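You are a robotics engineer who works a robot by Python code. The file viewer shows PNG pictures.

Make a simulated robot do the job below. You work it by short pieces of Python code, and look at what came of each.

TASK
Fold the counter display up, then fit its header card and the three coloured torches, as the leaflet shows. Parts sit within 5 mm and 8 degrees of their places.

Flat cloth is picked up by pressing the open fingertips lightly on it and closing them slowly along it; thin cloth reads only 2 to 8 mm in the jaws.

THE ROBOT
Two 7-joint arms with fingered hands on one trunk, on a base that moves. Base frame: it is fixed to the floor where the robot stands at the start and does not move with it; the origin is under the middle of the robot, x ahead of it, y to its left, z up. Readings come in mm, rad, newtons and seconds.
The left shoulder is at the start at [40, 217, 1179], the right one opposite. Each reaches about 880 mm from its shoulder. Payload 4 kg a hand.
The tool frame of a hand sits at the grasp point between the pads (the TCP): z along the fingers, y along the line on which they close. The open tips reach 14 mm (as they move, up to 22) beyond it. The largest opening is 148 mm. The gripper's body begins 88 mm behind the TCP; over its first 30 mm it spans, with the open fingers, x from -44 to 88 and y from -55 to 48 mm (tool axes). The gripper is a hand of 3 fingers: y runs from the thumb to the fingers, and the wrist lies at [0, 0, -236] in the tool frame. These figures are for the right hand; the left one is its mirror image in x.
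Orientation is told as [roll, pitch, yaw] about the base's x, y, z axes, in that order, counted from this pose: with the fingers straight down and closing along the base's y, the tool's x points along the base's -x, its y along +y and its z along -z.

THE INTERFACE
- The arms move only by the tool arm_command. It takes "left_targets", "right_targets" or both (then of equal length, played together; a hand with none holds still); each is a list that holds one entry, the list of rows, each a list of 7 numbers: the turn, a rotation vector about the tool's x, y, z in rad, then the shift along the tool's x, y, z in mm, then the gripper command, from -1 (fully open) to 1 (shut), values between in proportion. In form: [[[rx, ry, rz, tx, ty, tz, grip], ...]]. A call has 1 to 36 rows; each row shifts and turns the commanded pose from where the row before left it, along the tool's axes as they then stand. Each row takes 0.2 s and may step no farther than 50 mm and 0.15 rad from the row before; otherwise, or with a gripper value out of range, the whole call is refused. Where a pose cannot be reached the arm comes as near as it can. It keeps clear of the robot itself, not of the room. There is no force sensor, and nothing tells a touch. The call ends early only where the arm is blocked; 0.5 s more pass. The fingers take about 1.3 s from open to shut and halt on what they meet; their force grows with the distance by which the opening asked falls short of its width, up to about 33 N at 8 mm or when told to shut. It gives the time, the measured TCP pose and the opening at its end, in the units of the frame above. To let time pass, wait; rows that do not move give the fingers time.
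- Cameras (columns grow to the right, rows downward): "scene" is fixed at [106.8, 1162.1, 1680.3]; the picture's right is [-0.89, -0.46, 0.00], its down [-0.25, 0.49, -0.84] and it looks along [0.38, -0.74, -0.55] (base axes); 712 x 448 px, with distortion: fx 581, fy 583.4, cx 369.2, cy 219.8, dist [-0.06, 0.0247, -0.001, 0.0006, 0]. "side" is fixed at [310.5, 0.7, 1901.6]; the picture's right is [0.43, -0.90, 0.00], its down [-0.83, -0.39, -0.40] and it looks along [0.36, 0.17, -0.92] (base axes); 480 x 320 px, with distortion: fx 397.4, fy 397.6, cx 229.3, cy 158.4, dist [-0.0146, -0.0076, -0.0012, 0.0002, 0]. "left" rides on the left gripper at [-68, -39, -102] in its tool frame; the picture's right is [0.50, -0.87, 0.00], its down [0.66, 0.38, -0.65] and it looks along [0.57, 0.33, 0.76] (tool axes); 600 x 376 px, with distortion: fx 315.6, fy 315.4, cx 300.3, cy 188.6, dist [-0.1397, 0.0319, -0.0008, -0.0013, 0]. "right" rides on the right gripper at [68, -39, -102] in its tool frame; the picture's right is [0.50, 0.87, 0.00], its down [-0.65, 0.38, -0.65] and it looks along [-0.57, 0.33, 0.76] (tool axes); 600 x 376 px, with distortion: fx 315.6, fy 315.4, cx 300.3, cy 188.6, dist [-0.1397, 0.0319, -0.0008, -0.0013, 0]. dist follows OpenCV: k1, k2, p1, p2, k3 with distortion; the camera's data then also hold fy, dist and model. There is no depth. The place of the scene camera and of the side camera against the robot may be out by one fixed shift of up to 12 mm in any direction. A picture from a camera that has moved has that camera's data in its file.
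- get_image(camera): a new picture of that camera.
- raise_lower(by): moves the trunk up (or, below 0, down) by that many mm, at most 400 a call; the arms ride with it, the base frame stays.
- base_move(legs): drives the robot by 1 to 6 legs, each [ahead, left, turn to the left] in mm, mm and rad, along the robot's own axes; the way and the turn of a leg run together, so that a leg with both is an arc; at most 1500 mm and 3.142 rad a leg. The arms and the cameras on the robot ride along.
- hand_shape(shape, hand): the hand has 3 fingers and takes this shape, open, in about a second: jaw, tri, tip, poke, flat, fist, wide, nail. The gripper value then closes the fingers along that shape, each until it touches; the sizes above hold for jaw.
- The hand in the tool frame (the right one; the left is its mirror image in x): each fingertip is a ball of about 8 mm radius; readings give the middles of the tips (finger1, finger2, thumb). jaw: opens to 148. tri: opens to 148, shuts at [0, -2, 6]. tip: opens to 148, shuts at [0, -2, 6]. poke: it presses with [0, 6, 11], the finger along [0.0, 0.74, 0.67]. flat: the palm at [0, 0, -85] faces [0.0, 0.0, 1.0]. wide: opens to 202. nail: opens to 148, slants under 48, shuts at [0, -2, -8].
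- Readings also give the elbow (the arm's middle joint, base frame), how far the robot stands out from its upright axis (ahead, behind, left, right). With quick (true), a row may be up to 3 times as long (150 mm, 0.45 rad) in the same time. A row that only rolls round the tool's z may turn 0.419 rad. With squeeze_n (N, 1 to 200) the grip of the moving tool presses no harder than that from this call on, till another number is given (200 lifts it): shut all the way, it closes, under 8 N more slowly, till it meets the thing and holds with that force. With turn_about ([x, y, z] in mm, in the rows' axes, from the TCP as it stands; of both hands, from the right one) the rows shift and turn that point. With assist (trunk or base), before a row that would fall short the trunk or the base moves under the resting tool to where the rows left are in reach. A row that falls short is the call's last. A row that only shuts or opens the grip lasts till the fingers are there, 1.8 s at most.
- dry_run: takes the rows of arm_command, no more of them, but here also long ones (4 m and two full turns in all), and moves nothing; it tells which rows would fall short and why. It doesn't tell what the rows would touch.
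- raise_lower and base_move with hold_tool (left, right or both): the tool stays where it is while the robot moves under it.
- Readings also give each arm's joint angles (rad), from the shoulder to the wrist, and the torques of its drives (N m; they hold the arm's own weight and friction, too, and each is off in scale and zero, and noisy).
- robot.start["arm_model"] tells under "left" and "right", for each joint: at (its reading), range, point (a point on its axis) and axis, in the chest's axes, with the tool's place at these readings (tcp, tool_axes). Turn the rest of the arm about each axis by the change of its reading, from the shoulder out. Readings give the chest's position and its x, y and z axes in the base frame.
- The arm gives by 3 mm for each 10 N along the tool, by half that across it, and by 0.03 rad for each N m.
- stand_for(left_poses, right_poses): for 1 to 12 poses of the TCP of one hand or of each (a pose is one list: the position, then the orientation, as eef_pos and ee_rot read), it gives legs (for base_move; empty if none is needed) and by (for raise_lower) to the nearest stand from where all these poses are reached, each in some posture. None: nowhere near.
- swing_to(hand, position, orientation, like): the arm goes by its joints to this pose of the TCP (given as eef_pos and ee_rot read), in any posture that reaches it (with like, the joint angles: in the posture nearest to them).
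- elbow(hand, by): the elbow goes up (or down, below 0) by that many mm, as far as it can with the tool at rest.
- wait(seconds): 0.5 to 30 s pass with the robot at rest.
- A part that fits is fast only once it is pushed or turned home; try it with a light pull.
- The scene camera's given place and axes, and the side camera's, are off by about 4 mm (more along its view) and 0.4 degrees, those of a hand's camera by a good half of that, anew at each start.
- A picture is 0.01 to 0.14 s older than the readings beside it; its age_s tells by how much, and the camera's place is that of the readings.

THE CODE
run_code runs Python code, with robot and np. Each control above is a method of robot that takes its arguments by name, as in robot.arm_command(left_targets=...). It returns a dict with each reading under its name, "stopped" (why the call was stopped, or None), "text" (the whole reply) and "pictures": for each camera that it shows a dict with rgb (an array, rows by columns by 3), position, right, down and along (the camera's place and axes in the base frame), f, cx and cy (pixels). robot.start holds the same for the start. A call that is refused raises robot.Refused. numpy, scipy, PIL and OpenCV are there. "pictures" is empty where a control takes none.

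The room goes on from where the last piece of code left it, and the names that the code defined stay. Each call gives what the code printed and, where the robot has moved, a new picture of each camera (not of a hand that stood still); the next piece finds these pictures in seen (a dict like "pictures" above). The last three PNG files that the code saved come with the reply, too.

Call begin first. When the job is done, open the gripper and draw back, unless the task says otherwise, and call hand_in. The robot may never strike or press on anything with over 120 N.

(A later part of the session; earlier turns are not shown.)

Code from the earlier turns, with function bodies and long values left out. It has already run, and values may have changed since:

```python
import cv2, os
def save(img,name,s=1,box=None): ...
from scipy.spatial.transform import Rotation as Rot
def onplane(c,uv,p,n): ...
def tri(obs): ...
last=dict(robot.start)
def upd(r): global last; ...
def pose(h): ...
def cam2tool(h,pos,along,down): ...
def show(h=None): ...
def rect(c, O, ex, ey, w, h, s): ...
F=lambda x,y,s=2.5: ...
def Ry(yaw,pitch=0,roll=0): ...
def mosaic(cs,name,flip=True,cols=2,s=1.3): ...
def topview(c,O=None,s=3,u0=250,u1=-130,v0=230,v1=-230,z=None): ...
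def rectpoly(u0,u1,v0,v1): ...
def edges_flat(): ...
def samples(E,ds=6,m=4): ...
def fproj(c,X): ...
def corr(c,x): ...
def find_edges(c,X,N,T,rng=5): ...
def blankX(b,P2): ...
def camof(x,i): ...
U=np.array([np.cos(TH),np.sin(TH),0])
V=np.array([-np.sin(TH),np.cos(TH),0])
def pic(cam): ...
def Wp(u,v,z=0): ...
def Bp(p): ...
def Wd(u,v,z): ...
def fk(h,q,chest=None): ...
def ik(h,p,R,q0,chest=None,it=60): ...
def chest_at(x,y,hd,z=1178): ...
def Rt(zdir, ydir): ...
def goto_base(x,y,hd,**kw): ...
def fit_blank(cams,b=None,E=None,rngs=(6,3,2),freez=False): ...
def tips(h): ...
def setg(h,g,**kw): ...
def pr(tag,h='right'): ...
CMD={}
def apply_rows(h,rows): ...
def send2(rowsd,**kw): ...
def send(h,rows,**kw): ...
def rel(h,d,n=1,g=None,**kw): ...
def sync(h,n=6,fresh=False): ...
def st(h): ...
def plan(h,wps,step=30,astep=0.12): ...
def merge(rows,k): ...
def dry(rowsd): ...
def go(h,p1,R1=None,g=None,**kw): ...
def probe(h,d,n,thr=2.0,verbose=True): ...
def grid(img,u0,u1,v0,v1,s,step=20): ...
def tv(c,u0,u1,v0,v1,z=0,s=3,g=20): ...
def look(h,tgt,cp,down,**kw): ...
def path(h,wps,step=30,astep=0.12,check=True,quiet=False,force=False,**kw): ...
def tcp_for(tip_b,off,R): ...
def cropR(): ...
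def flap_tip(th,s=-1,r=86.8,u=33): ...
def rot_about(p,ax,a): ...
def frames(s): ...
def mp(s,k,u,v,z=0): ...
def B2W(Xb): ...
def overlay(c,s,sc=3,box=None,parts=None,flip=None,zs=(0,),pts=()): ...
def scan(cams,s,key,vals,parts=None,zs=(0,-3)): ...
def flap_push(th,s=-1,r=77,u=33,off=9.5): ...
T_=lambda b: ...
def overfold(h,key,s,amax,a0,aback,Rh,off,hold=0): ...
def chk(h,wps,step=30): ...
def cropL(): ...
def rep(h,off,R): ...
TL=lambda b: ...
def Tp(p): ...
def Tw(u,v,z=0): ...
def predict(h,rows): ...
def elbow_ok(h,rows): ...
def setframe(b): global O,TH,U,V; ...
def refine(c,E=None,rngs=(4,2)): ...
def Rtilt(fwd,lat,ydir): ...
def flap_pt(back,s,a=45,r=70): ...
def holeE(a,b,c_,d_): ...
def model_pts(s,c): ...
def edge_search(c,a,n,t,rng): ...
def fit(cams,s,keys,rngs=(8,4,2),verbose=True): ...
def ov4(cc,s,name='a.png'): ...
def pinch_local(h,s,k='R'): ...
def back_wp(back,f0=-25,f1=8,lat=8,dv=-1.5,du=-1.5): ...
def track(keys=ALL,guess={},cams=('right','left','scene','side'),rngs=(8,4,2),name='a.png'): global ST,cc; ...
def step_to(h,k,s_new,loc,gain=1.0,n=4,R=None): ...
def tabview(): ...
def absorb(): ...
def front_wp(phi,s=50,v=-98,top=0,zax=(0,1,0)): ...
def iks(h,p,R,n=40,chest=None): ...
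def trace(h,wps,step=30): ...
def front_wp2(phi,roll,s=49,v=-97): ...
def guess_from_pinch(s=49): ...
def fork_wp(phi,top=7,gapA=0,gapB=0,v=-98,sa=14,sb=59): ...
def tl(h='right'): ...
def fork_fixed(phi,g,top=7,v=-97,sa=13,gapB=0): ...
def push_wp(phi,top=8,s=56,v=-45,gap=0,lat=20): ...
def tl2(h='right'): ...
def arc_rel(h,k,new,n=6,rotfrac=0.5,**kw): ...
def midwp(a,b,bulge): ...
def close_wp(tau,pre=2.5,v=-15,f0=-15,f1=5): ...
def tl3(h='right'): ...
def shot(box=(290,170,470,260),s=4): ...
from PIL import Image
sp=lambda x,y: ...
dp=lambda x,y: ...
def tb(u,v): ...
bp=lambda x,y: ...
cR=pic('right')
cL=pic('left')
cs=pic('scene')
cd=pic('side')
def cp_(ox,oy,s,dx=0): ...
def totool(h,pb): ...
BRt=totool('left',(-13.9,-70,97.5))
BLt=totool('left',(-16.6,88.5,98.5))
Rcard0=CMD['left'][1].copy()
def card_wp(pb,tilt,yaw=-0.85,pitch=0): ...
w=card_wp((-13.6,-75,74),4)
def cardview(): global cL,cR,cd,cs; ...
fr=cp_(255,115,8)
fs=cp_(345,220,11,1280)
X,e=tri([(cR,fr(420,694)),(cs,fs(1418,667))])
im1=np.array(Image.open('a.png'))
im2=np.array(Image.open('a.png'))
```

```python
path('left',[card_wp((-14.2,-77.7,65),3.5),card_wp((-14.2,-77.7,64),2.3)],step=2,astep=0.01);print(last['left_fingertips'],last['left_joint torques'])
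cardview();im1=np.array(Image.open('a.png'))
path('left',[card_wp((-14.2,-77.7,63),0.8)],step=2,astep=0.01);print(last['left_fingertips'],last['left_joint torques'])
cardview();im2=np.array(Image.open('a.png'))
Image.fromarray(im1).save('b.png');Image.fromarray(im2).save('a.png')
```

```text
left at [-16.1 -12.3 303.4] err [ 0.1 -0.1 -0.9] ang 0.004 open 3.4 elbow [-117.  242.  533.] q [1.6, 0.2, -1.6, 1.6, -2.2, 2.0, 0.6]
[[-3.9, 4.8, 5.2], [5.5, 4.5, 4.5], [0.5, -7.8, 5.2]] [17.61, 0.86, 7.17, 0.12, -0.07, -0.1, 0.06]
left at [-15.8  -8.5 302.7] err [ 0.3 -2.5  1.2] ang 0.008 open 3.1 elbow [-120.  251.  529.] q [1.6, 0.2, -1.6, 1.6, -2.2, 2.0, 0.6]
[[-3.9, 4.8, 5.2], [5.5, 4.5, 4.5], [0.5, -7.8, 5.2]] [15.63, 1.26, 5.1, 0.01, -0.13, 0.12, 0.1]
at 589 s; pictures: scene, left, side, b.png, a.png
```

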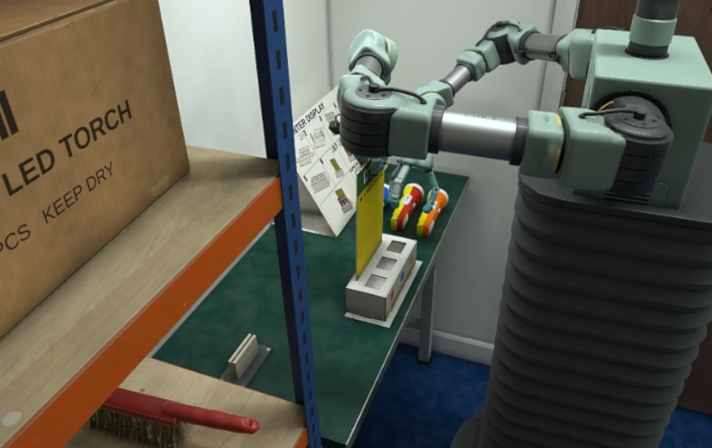

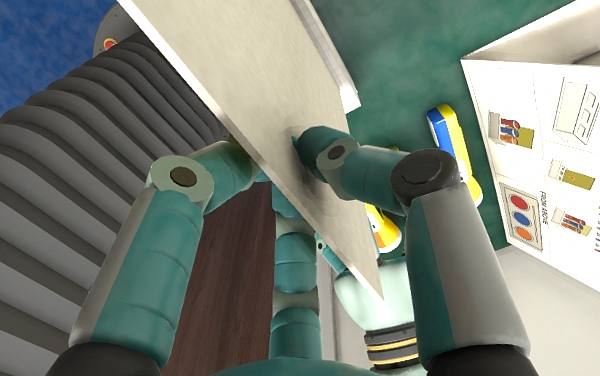

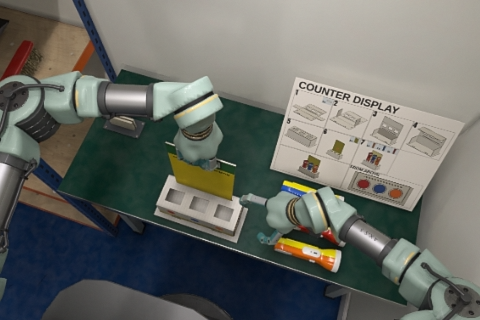

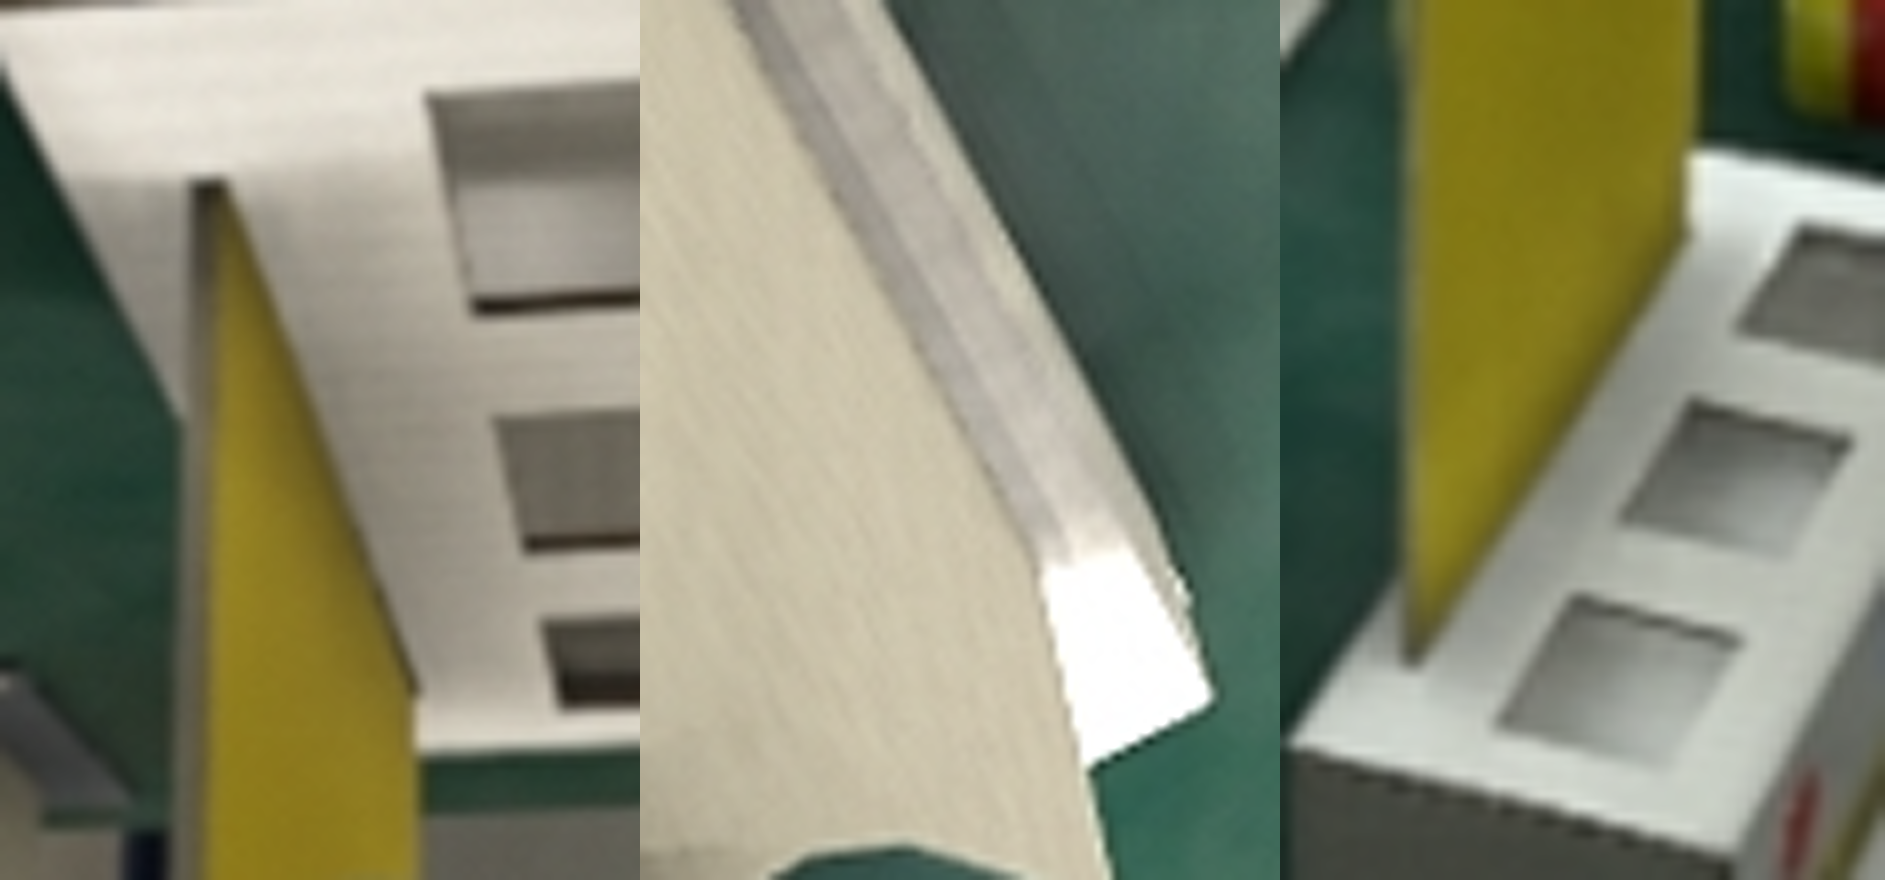

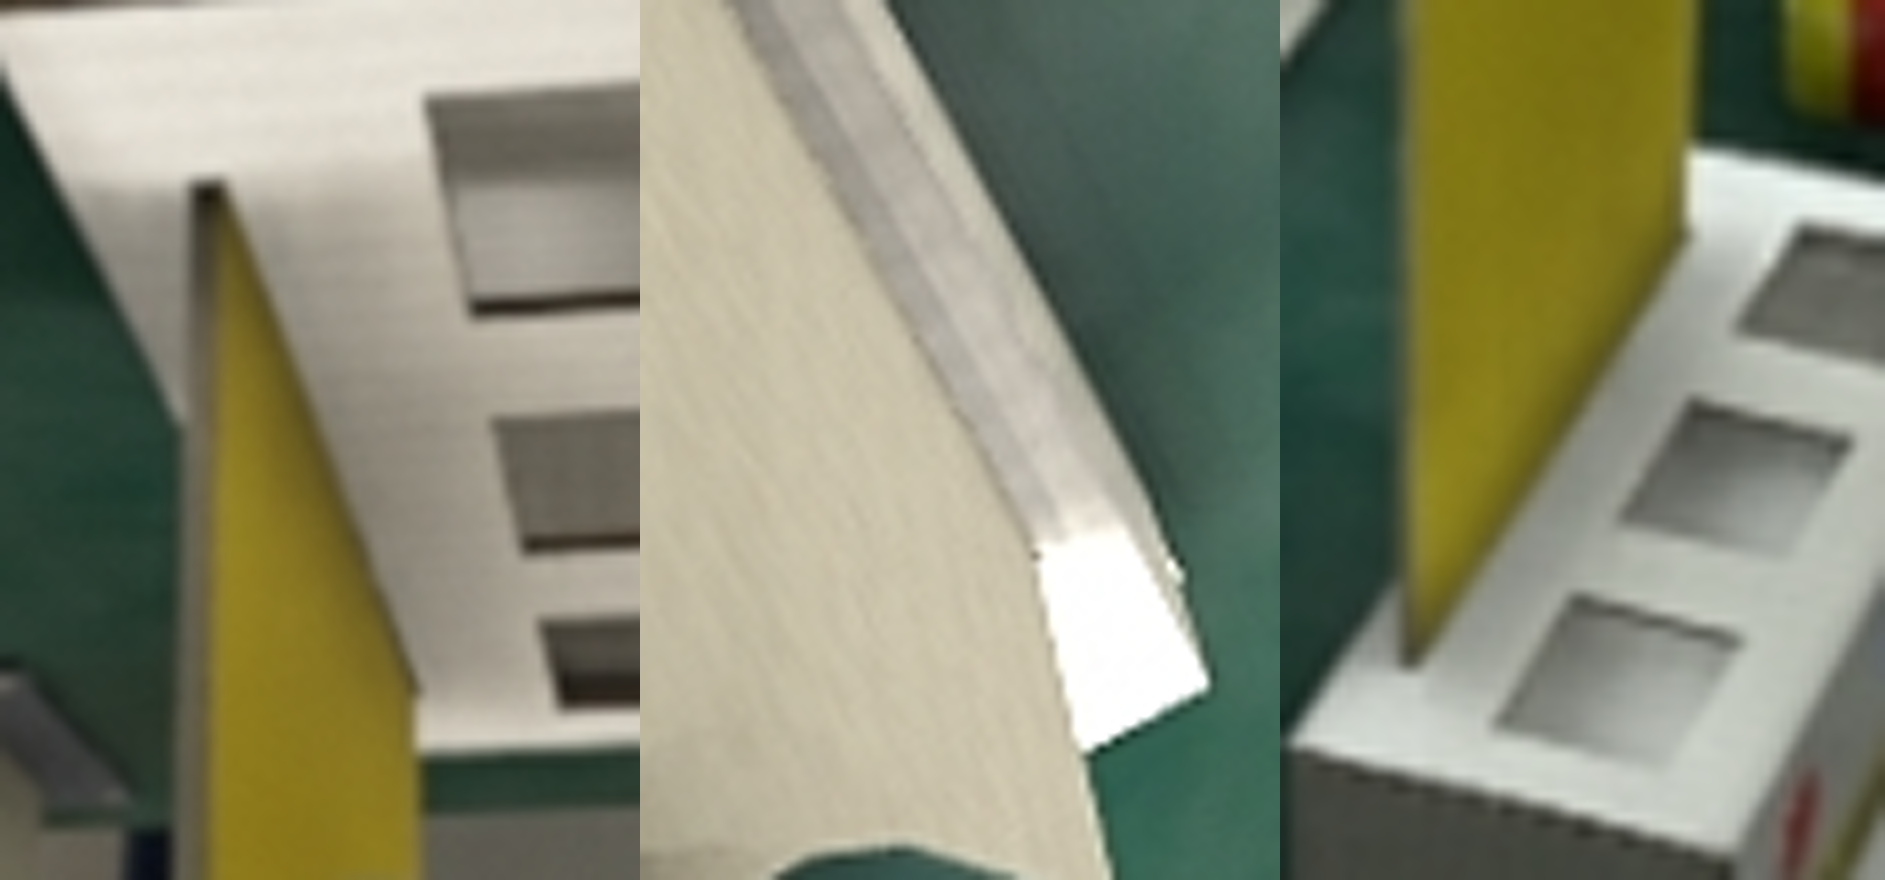

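```python
path('left',[card_wp((-14.2,-77.7,65),3.2)],step=2,astep=0.01);print(last['left_fingertips'],last['left_joint torques'])
path('left',[card_wp((-14.2,-80.2,65),3.2)],step=1,astep=0.01);print(last['left_fingertips'],last['left_joint torques'])
cardview()
save(cd['rgb'],'b.png',12,(160,165,245,215))
track(['du','dv','yaw'],rngs=(3,2),name=None)
```

```text
left at [-16.4 -15.2 304. ] err [-0.2  0.8 -2.3] ang 0.004 open 3.1 elbow [-116.  234.  536.] q [1.7, 0.2, -1.6, 1.6, -2.2, 2.0, 0.6]
[[-3.9, 4.8, 5.2], [5.5, 4.5, 4.5], [0.5, -7.8, 5.2]] [18.4, -0.03, 6.72, 0.29, -0.06, 0.03, 0.07]
left at [-16.7 -17.9 306. ] err [-0.5  0.7 -0.3] ang 0.005 open 3.1 elbow [-117.  235.  541.] q [1.7, 0.2, -1.6, 1.6, -2.2, 2.0, 0.7]
[[-3.9, 4.8, 5.2], [5.5, 4.5, 4.5], [0.5, -7.8, 5.2]] [17.81, 0.26, 6.34, -0.71, -0.18, -0.09, -0.01]
{'du': 0.1, 'dv': 0.3, 'yaw': -0.0}
{'right': ['base:54/54', 'top:142/142', 'R:40/42'], 'left': ['top:7/18'], 'scene': ['base:104/104', 'top:151/151', 'front:24/28', 'L:4/4'], 'side': ['base:110/110', 'top:109/110', 'front:8/13']}
at 591 s; pictures: scene, left, side, a.png, b.png
```

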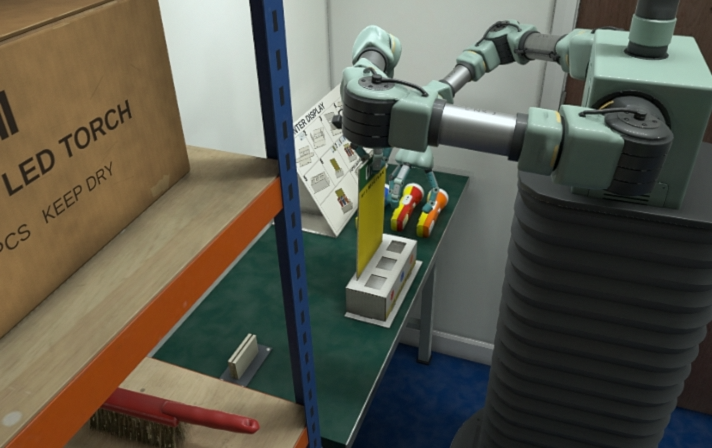

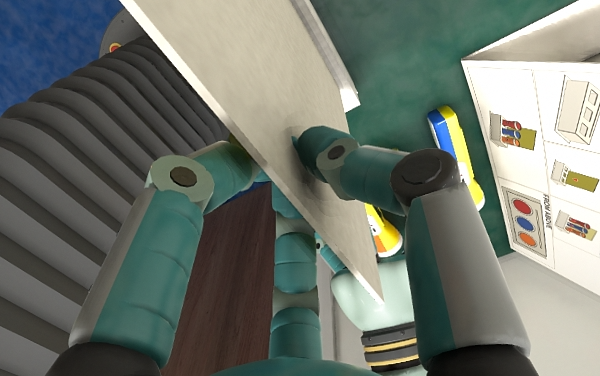

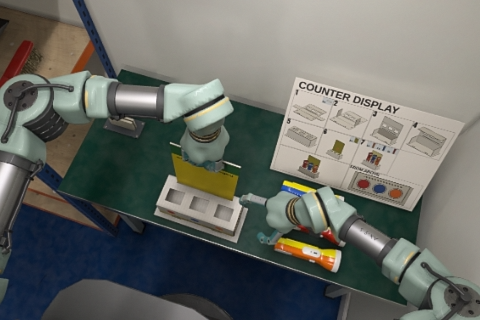

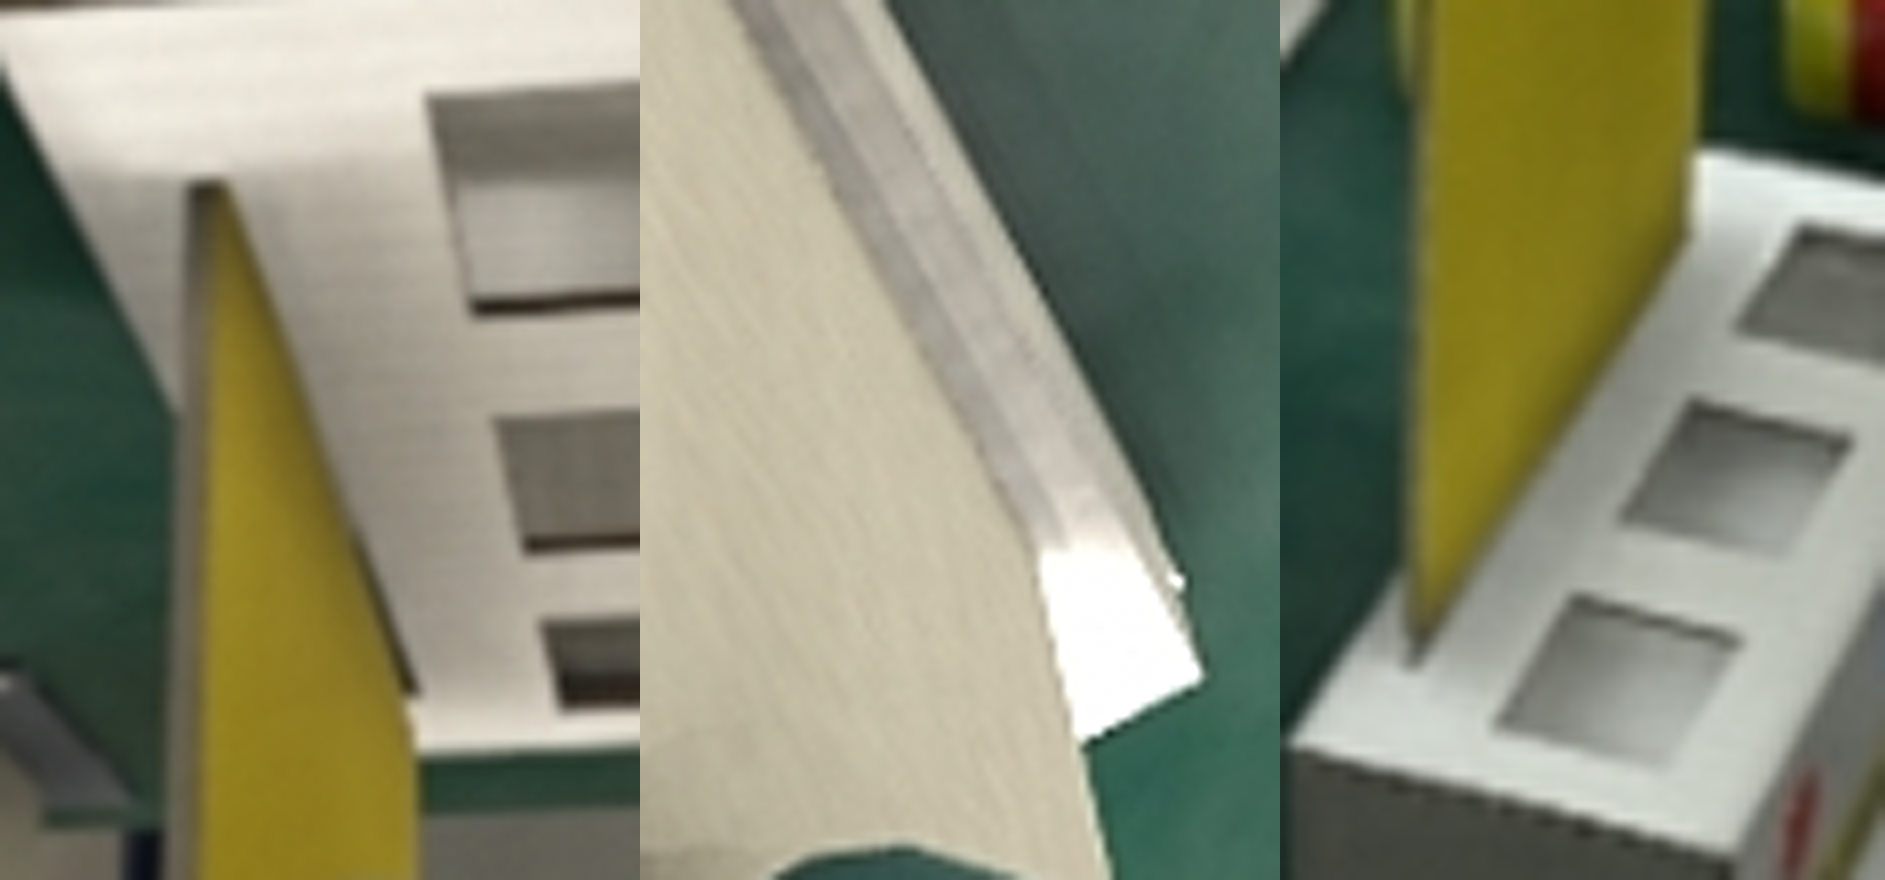

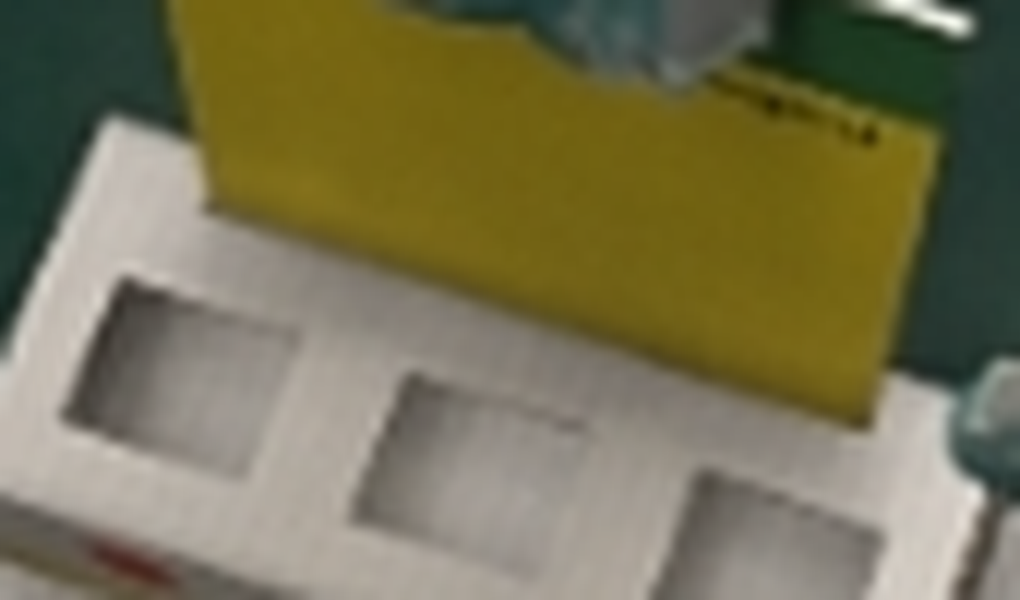

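```python
for w in [((-14.2,-80.4,64),2.4),((-14.2,-80.4,63),1.6),((-14.2,-80.4,62),0.8)]:
    path('left',[card_wp(*w)],step=2,astep=0.01);print(last['left_joint torques'])
cardview()
```

```text
left at [-16.1 -14.6 302.9] err [ 0.1  0.7 -1.5] ang 0.006 open 3.1 elbow [-118.  238.  536.] q [1.6, 0.2, -1.6, 1.6, -2.2, 2.0, 0.6]
[17.65, 1.26, 6.43, 0.15, -0.01, -0.01, 0.03]
left at [-16.5 -11.1 302.6] err [-0.3  1.   0.1] ang 0.005 open 3.1 elbow [-120.  246.  532.] q [1.6, 0.2, -1.6, 1.6, -2.2, 2.0, 0.7]
[17.82, -0.19, 6.19, -0.82, -0.04, -0.07, -0.01]
left at [-16.9  -8.3 298.1] err [-0.7  0.4 -2.4] ang 0.006 open 3.1 elbow [-119.  251.  527.] q [1.6, 0.2, -1.6, 1.6, -2.2, 2.0, 0.7]
[17.45, 0.84, 6.67, 0.24, -0.09, 0.0, 0.04]
at 594 s; pictures: scene, left, side, a.png
```

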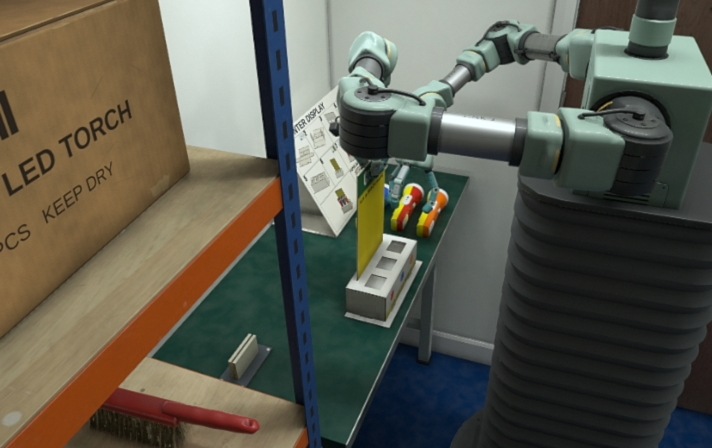

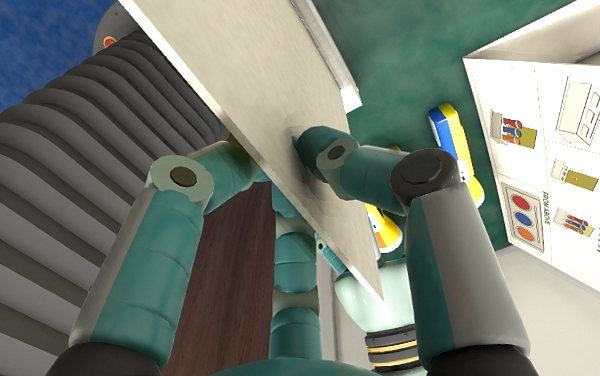

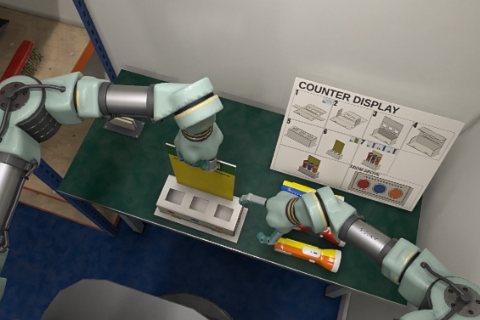

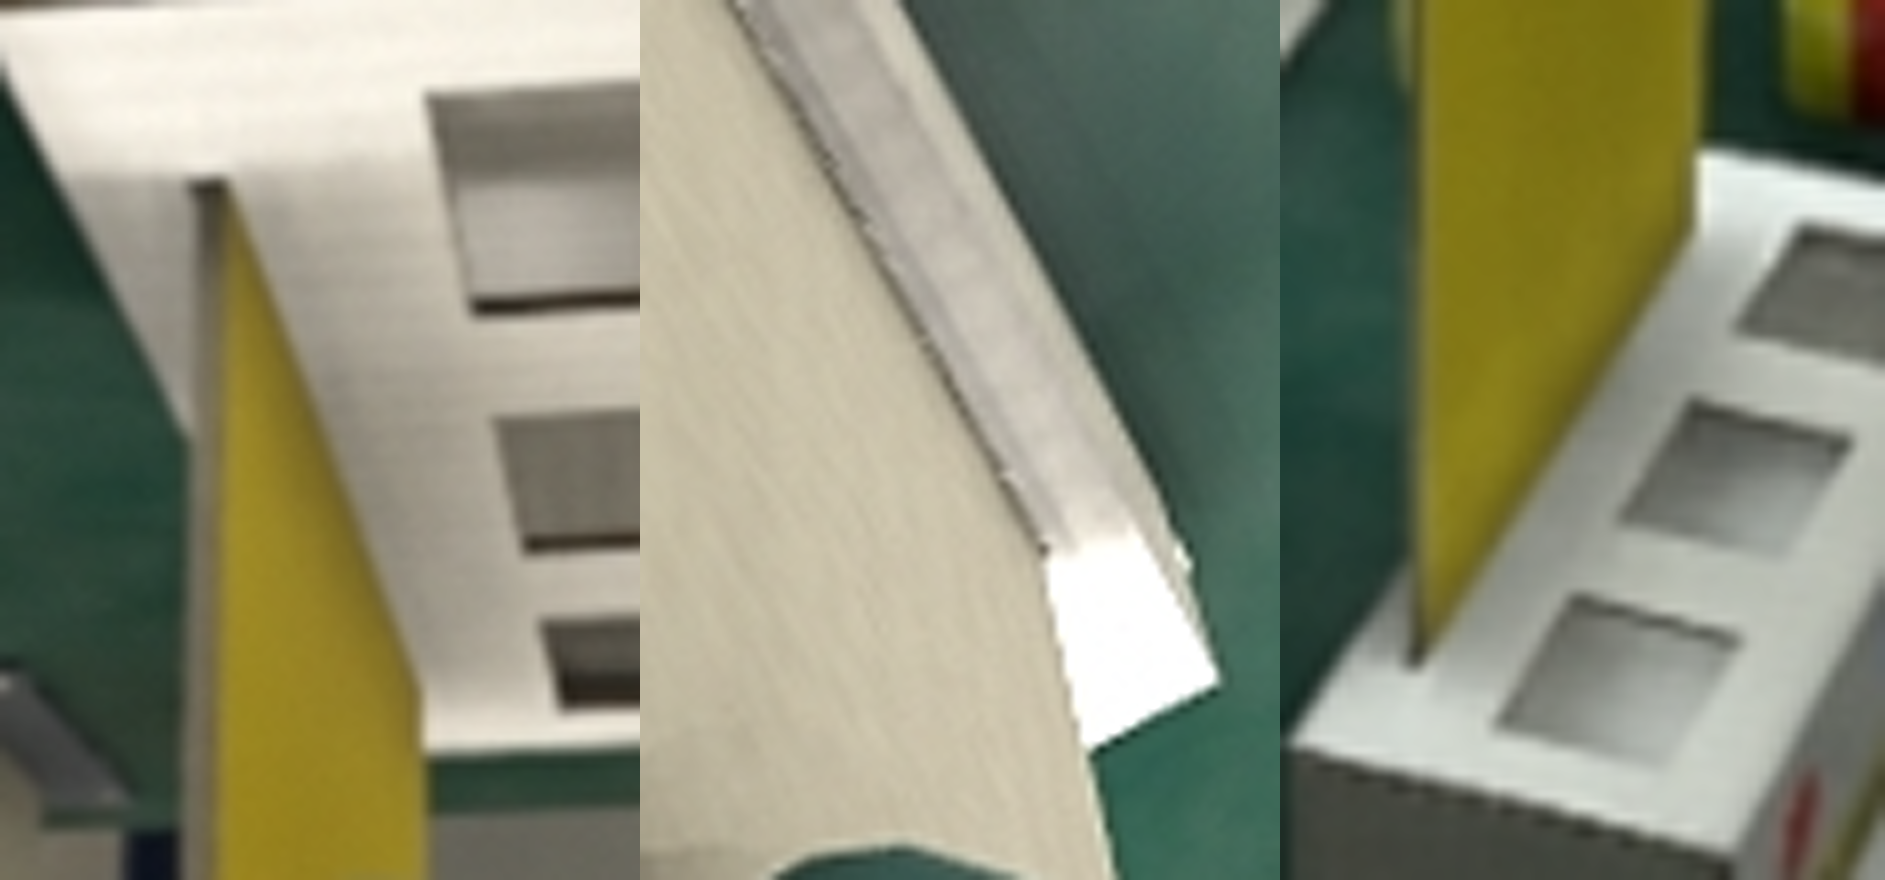

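```python
for w in [((-13.9,-80.2,56),0),((-13.9,-80.0,48),-0.4),((-13.9,-80,36),-0.4),((-13.9,-80,22),-0.4),((-13.9,-80,10),-0.4)]:
    path('left',[card_wp(*w)],step=3,astep=0.01);tq=last['left_joint torques'];print(tq)
    if tq[0]<14.0: break
cardview()
track(['du','dv','yaw'],rngs=(3,2),name=None)
```

```text
left at [-16.1  -5.  291.6] err [-0.2  0.2 -1.9] ang 0.008 open 3.1 elbow [-123.  257.  520.] q [1.6, 0.3, -1.5, 1.6, -2.2, 2.0, 0.7]
[17.43, 0.55, 6.23, 0.56, -0.06, -0.18, -0.04]
left at [-15.8  -3.1 283.2] err [ 0.   0.2 -1.8] ang 0.007 open 3.1 elbow [-123.  262.  513.] q [1.6, 0.3, -1.6, 1.6, -2.2, 1.9, 0.7]
[17.5, 0.32, 6.69, -0.03, -0.09, -0.12, 0.09]
left at [-15.4  -2.3 272.1] err [ 0.5  1.  -0.9] ang 0.007 open 3.1 elbow [-123.  261.  505.] q [1.6, 0.3, -1.5, 1.6, -2.2, 1.9, 0.7]
[17.98, 0.36, 6.44, 0.8, -0.04, -0.02, 0.03]
left at [-15.3  -1.8 258.9] err [ 0.6  1.5 -0.1] ang 0.007 open 3.1 elbow [-121.  263.  496.] q [1.5, 0.3, -1.6, 1.6, -2.2, 1.9, 0.7]
[17.99, 0.54, 6.74, 0.9, -0.11, -0.08, 0.07]
left at [-15.1  -2.6 245.5] err [ 0.8  0.7 -1.5] ang 0.007 open 3.1 elbow [-123.  260.  487.] q [1.5, 0.3, -1.6, 1.6, -2.2, 1.9, 0.7]
[17.2, -0.53, 6.56, 0.73, -0.05, -0.19, 0.02]
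{'du': 0.1, 'dv': 0.5, 'yaw': -0.0}
{'right': ['base:54/54', 'top:142/142', 'R:41/43'], 'left': ['top:6/10'], 'scene': ['base:104/104', 'top:152/152', 'front:23/27', 'L:5/5'], 'side': ['base:110/110', 'top:114/115', 'front:8/13']}
at 600 s; pictures: scene, left, side, a.png
```

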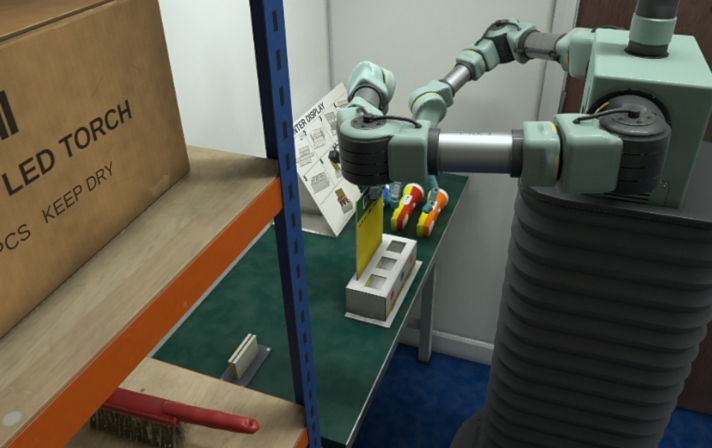

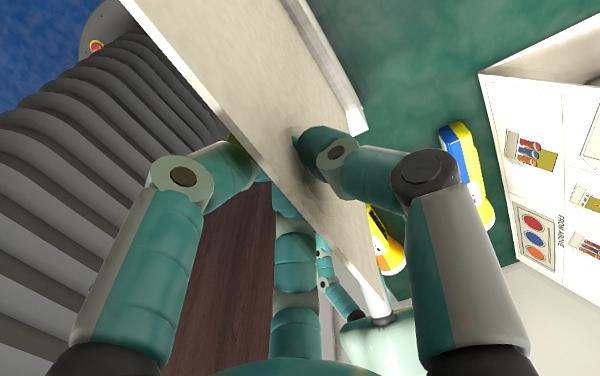

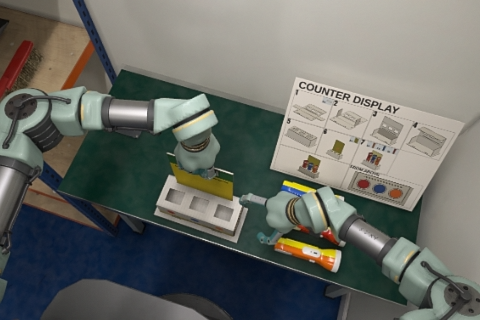

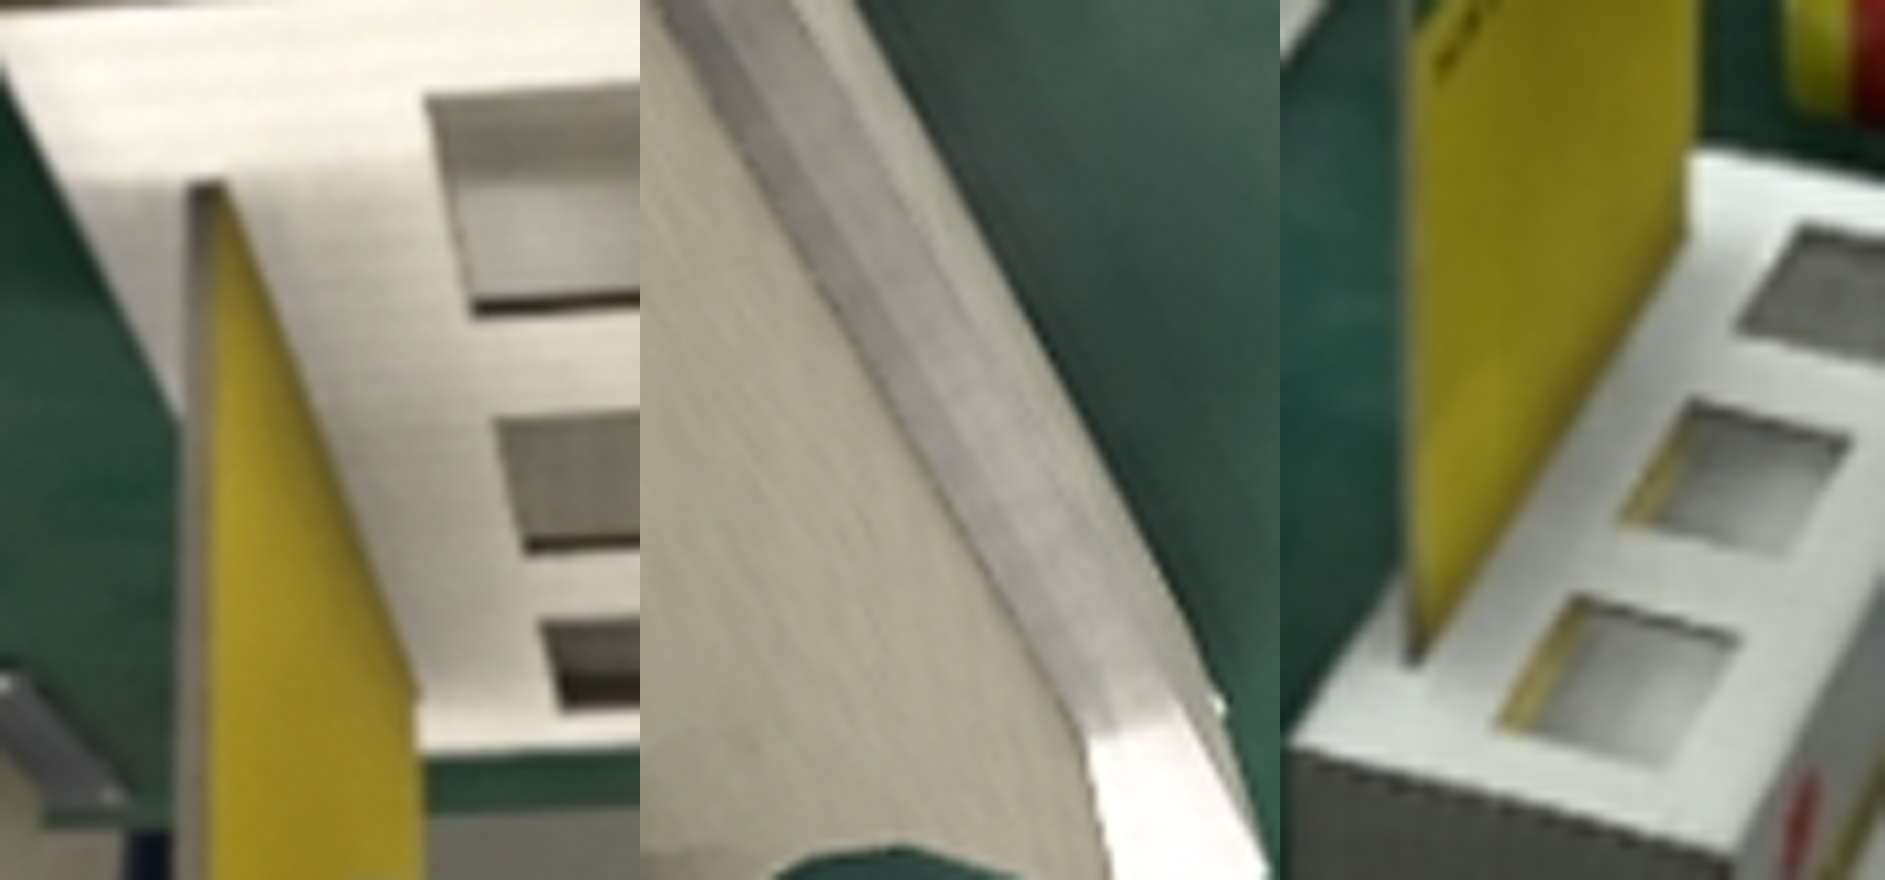

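```python
for i in range(10):
    rel('left',(0,0,-2));tq=last['left_joint torques'];print(Bp(CMD['left'][0]).round(1),Bp(pose('left')[0]).round(1),tq,last['left_fingertips'][2])
    if tq[0]<13.0: break
cardview()
```

```text
[-15.9  -3.3 245. ] [-15.9  -3.1 244.6] [17.66, -0.58, 6.5, 0.39, -0.11, -0.09, 0.03] [0.5, -7.8, 5.2]
[-15.9  -3.3 243. ] [-16.2  -5.1 242.9] [18.36, 0.33, 6.59, 0.79, 0.03, 0.01, 0.03] [0.5, -7.8, 5.2]
[-15.9  -3.3 241. ] [-16.7  -3.4 240.9] [18.1, -0.31, 6.52, 0.48, -0.06, -0.13, 0.08] [0.5, -7.8, 5.2]
[-15.9  -3.3 239. ] [-15.2  -3.1 238.9] [17.71, 0.68, 6.14, 0.76, -0.04, -0.14, 0.05] [0.5, -7.8, 5.2]
[-15.9  -3.3 237. ] [-15.5  -3.9 236.8] [17.26, 0.19, 6.5, 1.07, -0.09, -0.11, 0.1] [0.5, -7.8, 5.2]
[-15.9  -3.3 235. ] [-15.7  -3.5 236.4] [16.57, -0.78, 6.12, 0.15, -0.08, -0.35, 0.03] [0.5, -7.8, 5.2]
[-15.9  -3.3 233. ] [-14.2  -2.2 235.7] [15.12, -1.29, 5.67, 0.32, -0.07, -0.36, 0.0] [0.5, -7.8, 5.2]
[-15.9  -3.3 231. ] [-14.2  -2.2 235.6] [14.45, 0.18, 4.68, 0.67, -0.03, -0.35, 0.0] [0.5, -7.8, 5.2]
[-15.9  -3.3 229. ] [-14.   -2.2 235.3] [13.03, -1.07, 2.99, 0.27, -0.13, -0.39, 0.01] [0.5, -7.8, 5.2]
[-15.9  -3.3 227. ] [-16.8  -3.  235.7] [11.2, 0.24, 2.45, 0.9, -0.11, -0.41, 0.0] [0.5, -7.8, 5.2]
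at 605 s; pictures: scene, left, side, a.png
```

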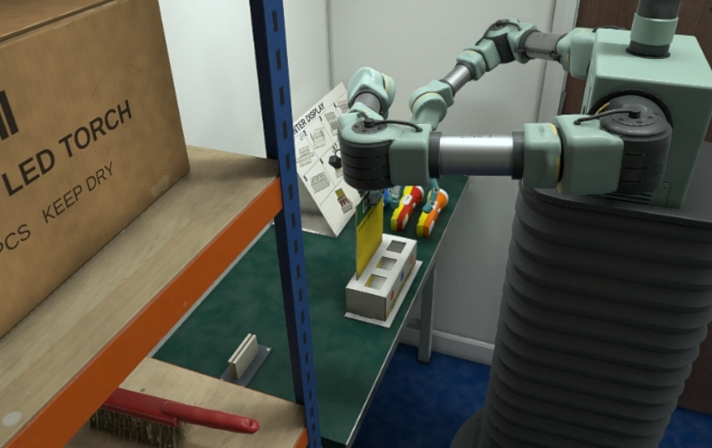

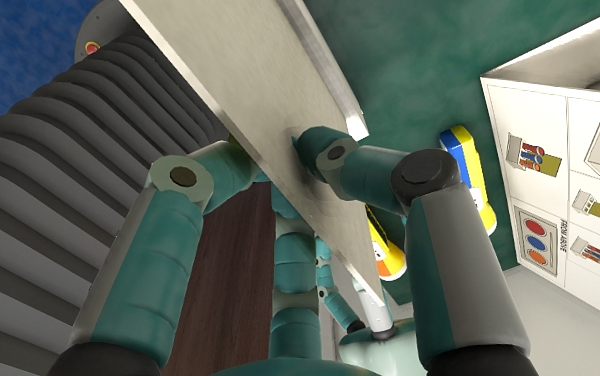

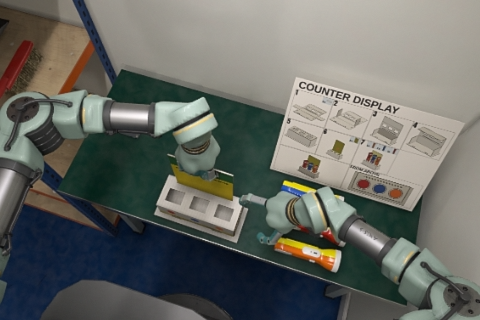

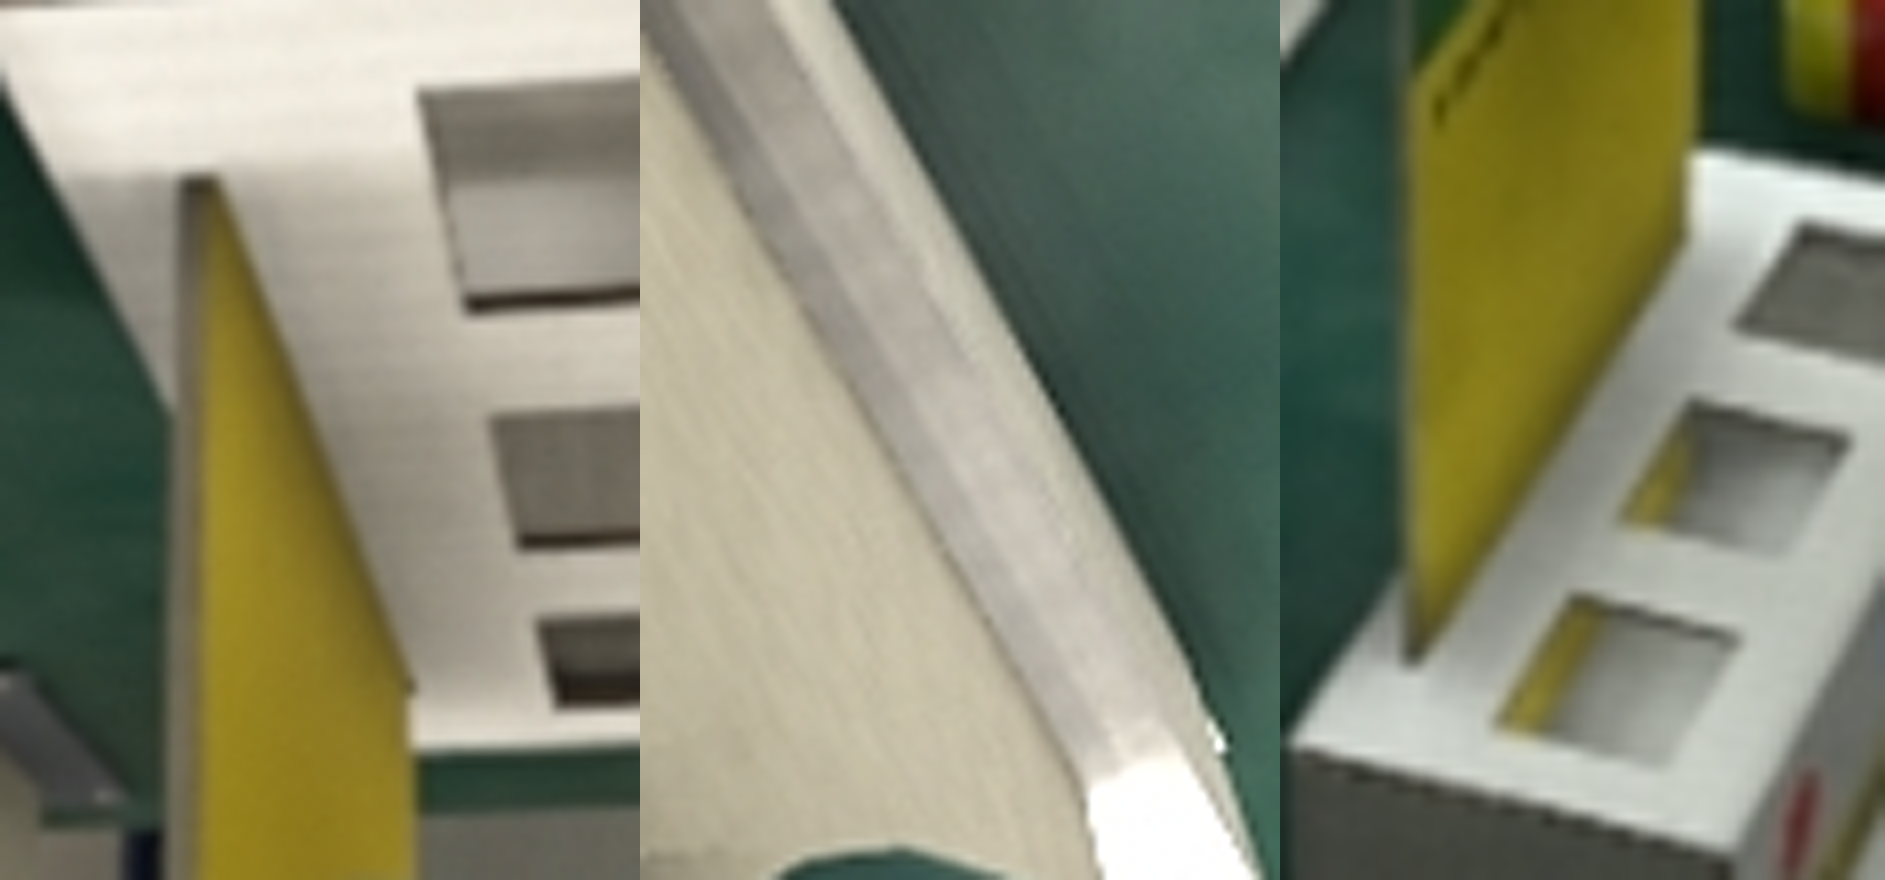

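```python
rel('left',(0,0,7.5),3)
setg('left',0.6)
upd(robot.wait(seconds=1))
c1=pic('left')
rel('left',(0,0,70),5);st('left')
cardview()
cs=pic('scene');cd=pic('side')
a=cv2.resize(cs['rgb'][150:330,335:425],None,fx=6,fy=6,interpolation=cv2.INTER_CUBIC)
b=cv2.resize(cd['rgb'][135:243,148:256],None,fx=10,fy=10,interpolation=cv2.INTER_CUBIC)
Image.fromarray(np.hstack([a,b])).save('c.png')
Image.fromarray(np.vstack([tv(c,10,-30,100,-100,z=260,s=8,g=10) for c in (c1,cL)])).save('b.png')
```

```text
left at [-15.9  -3.1 303.6] err [-0.1  0.2 -0.9] ang 0.009 open 28.8 elbow [-121.  255.  526.] q [1.6, 0.3, -1.5, 1.6, -2.2, 2.0, 0.7]
at 610 s; pictures: scene, left, side, a.png, c.png, b.png
```

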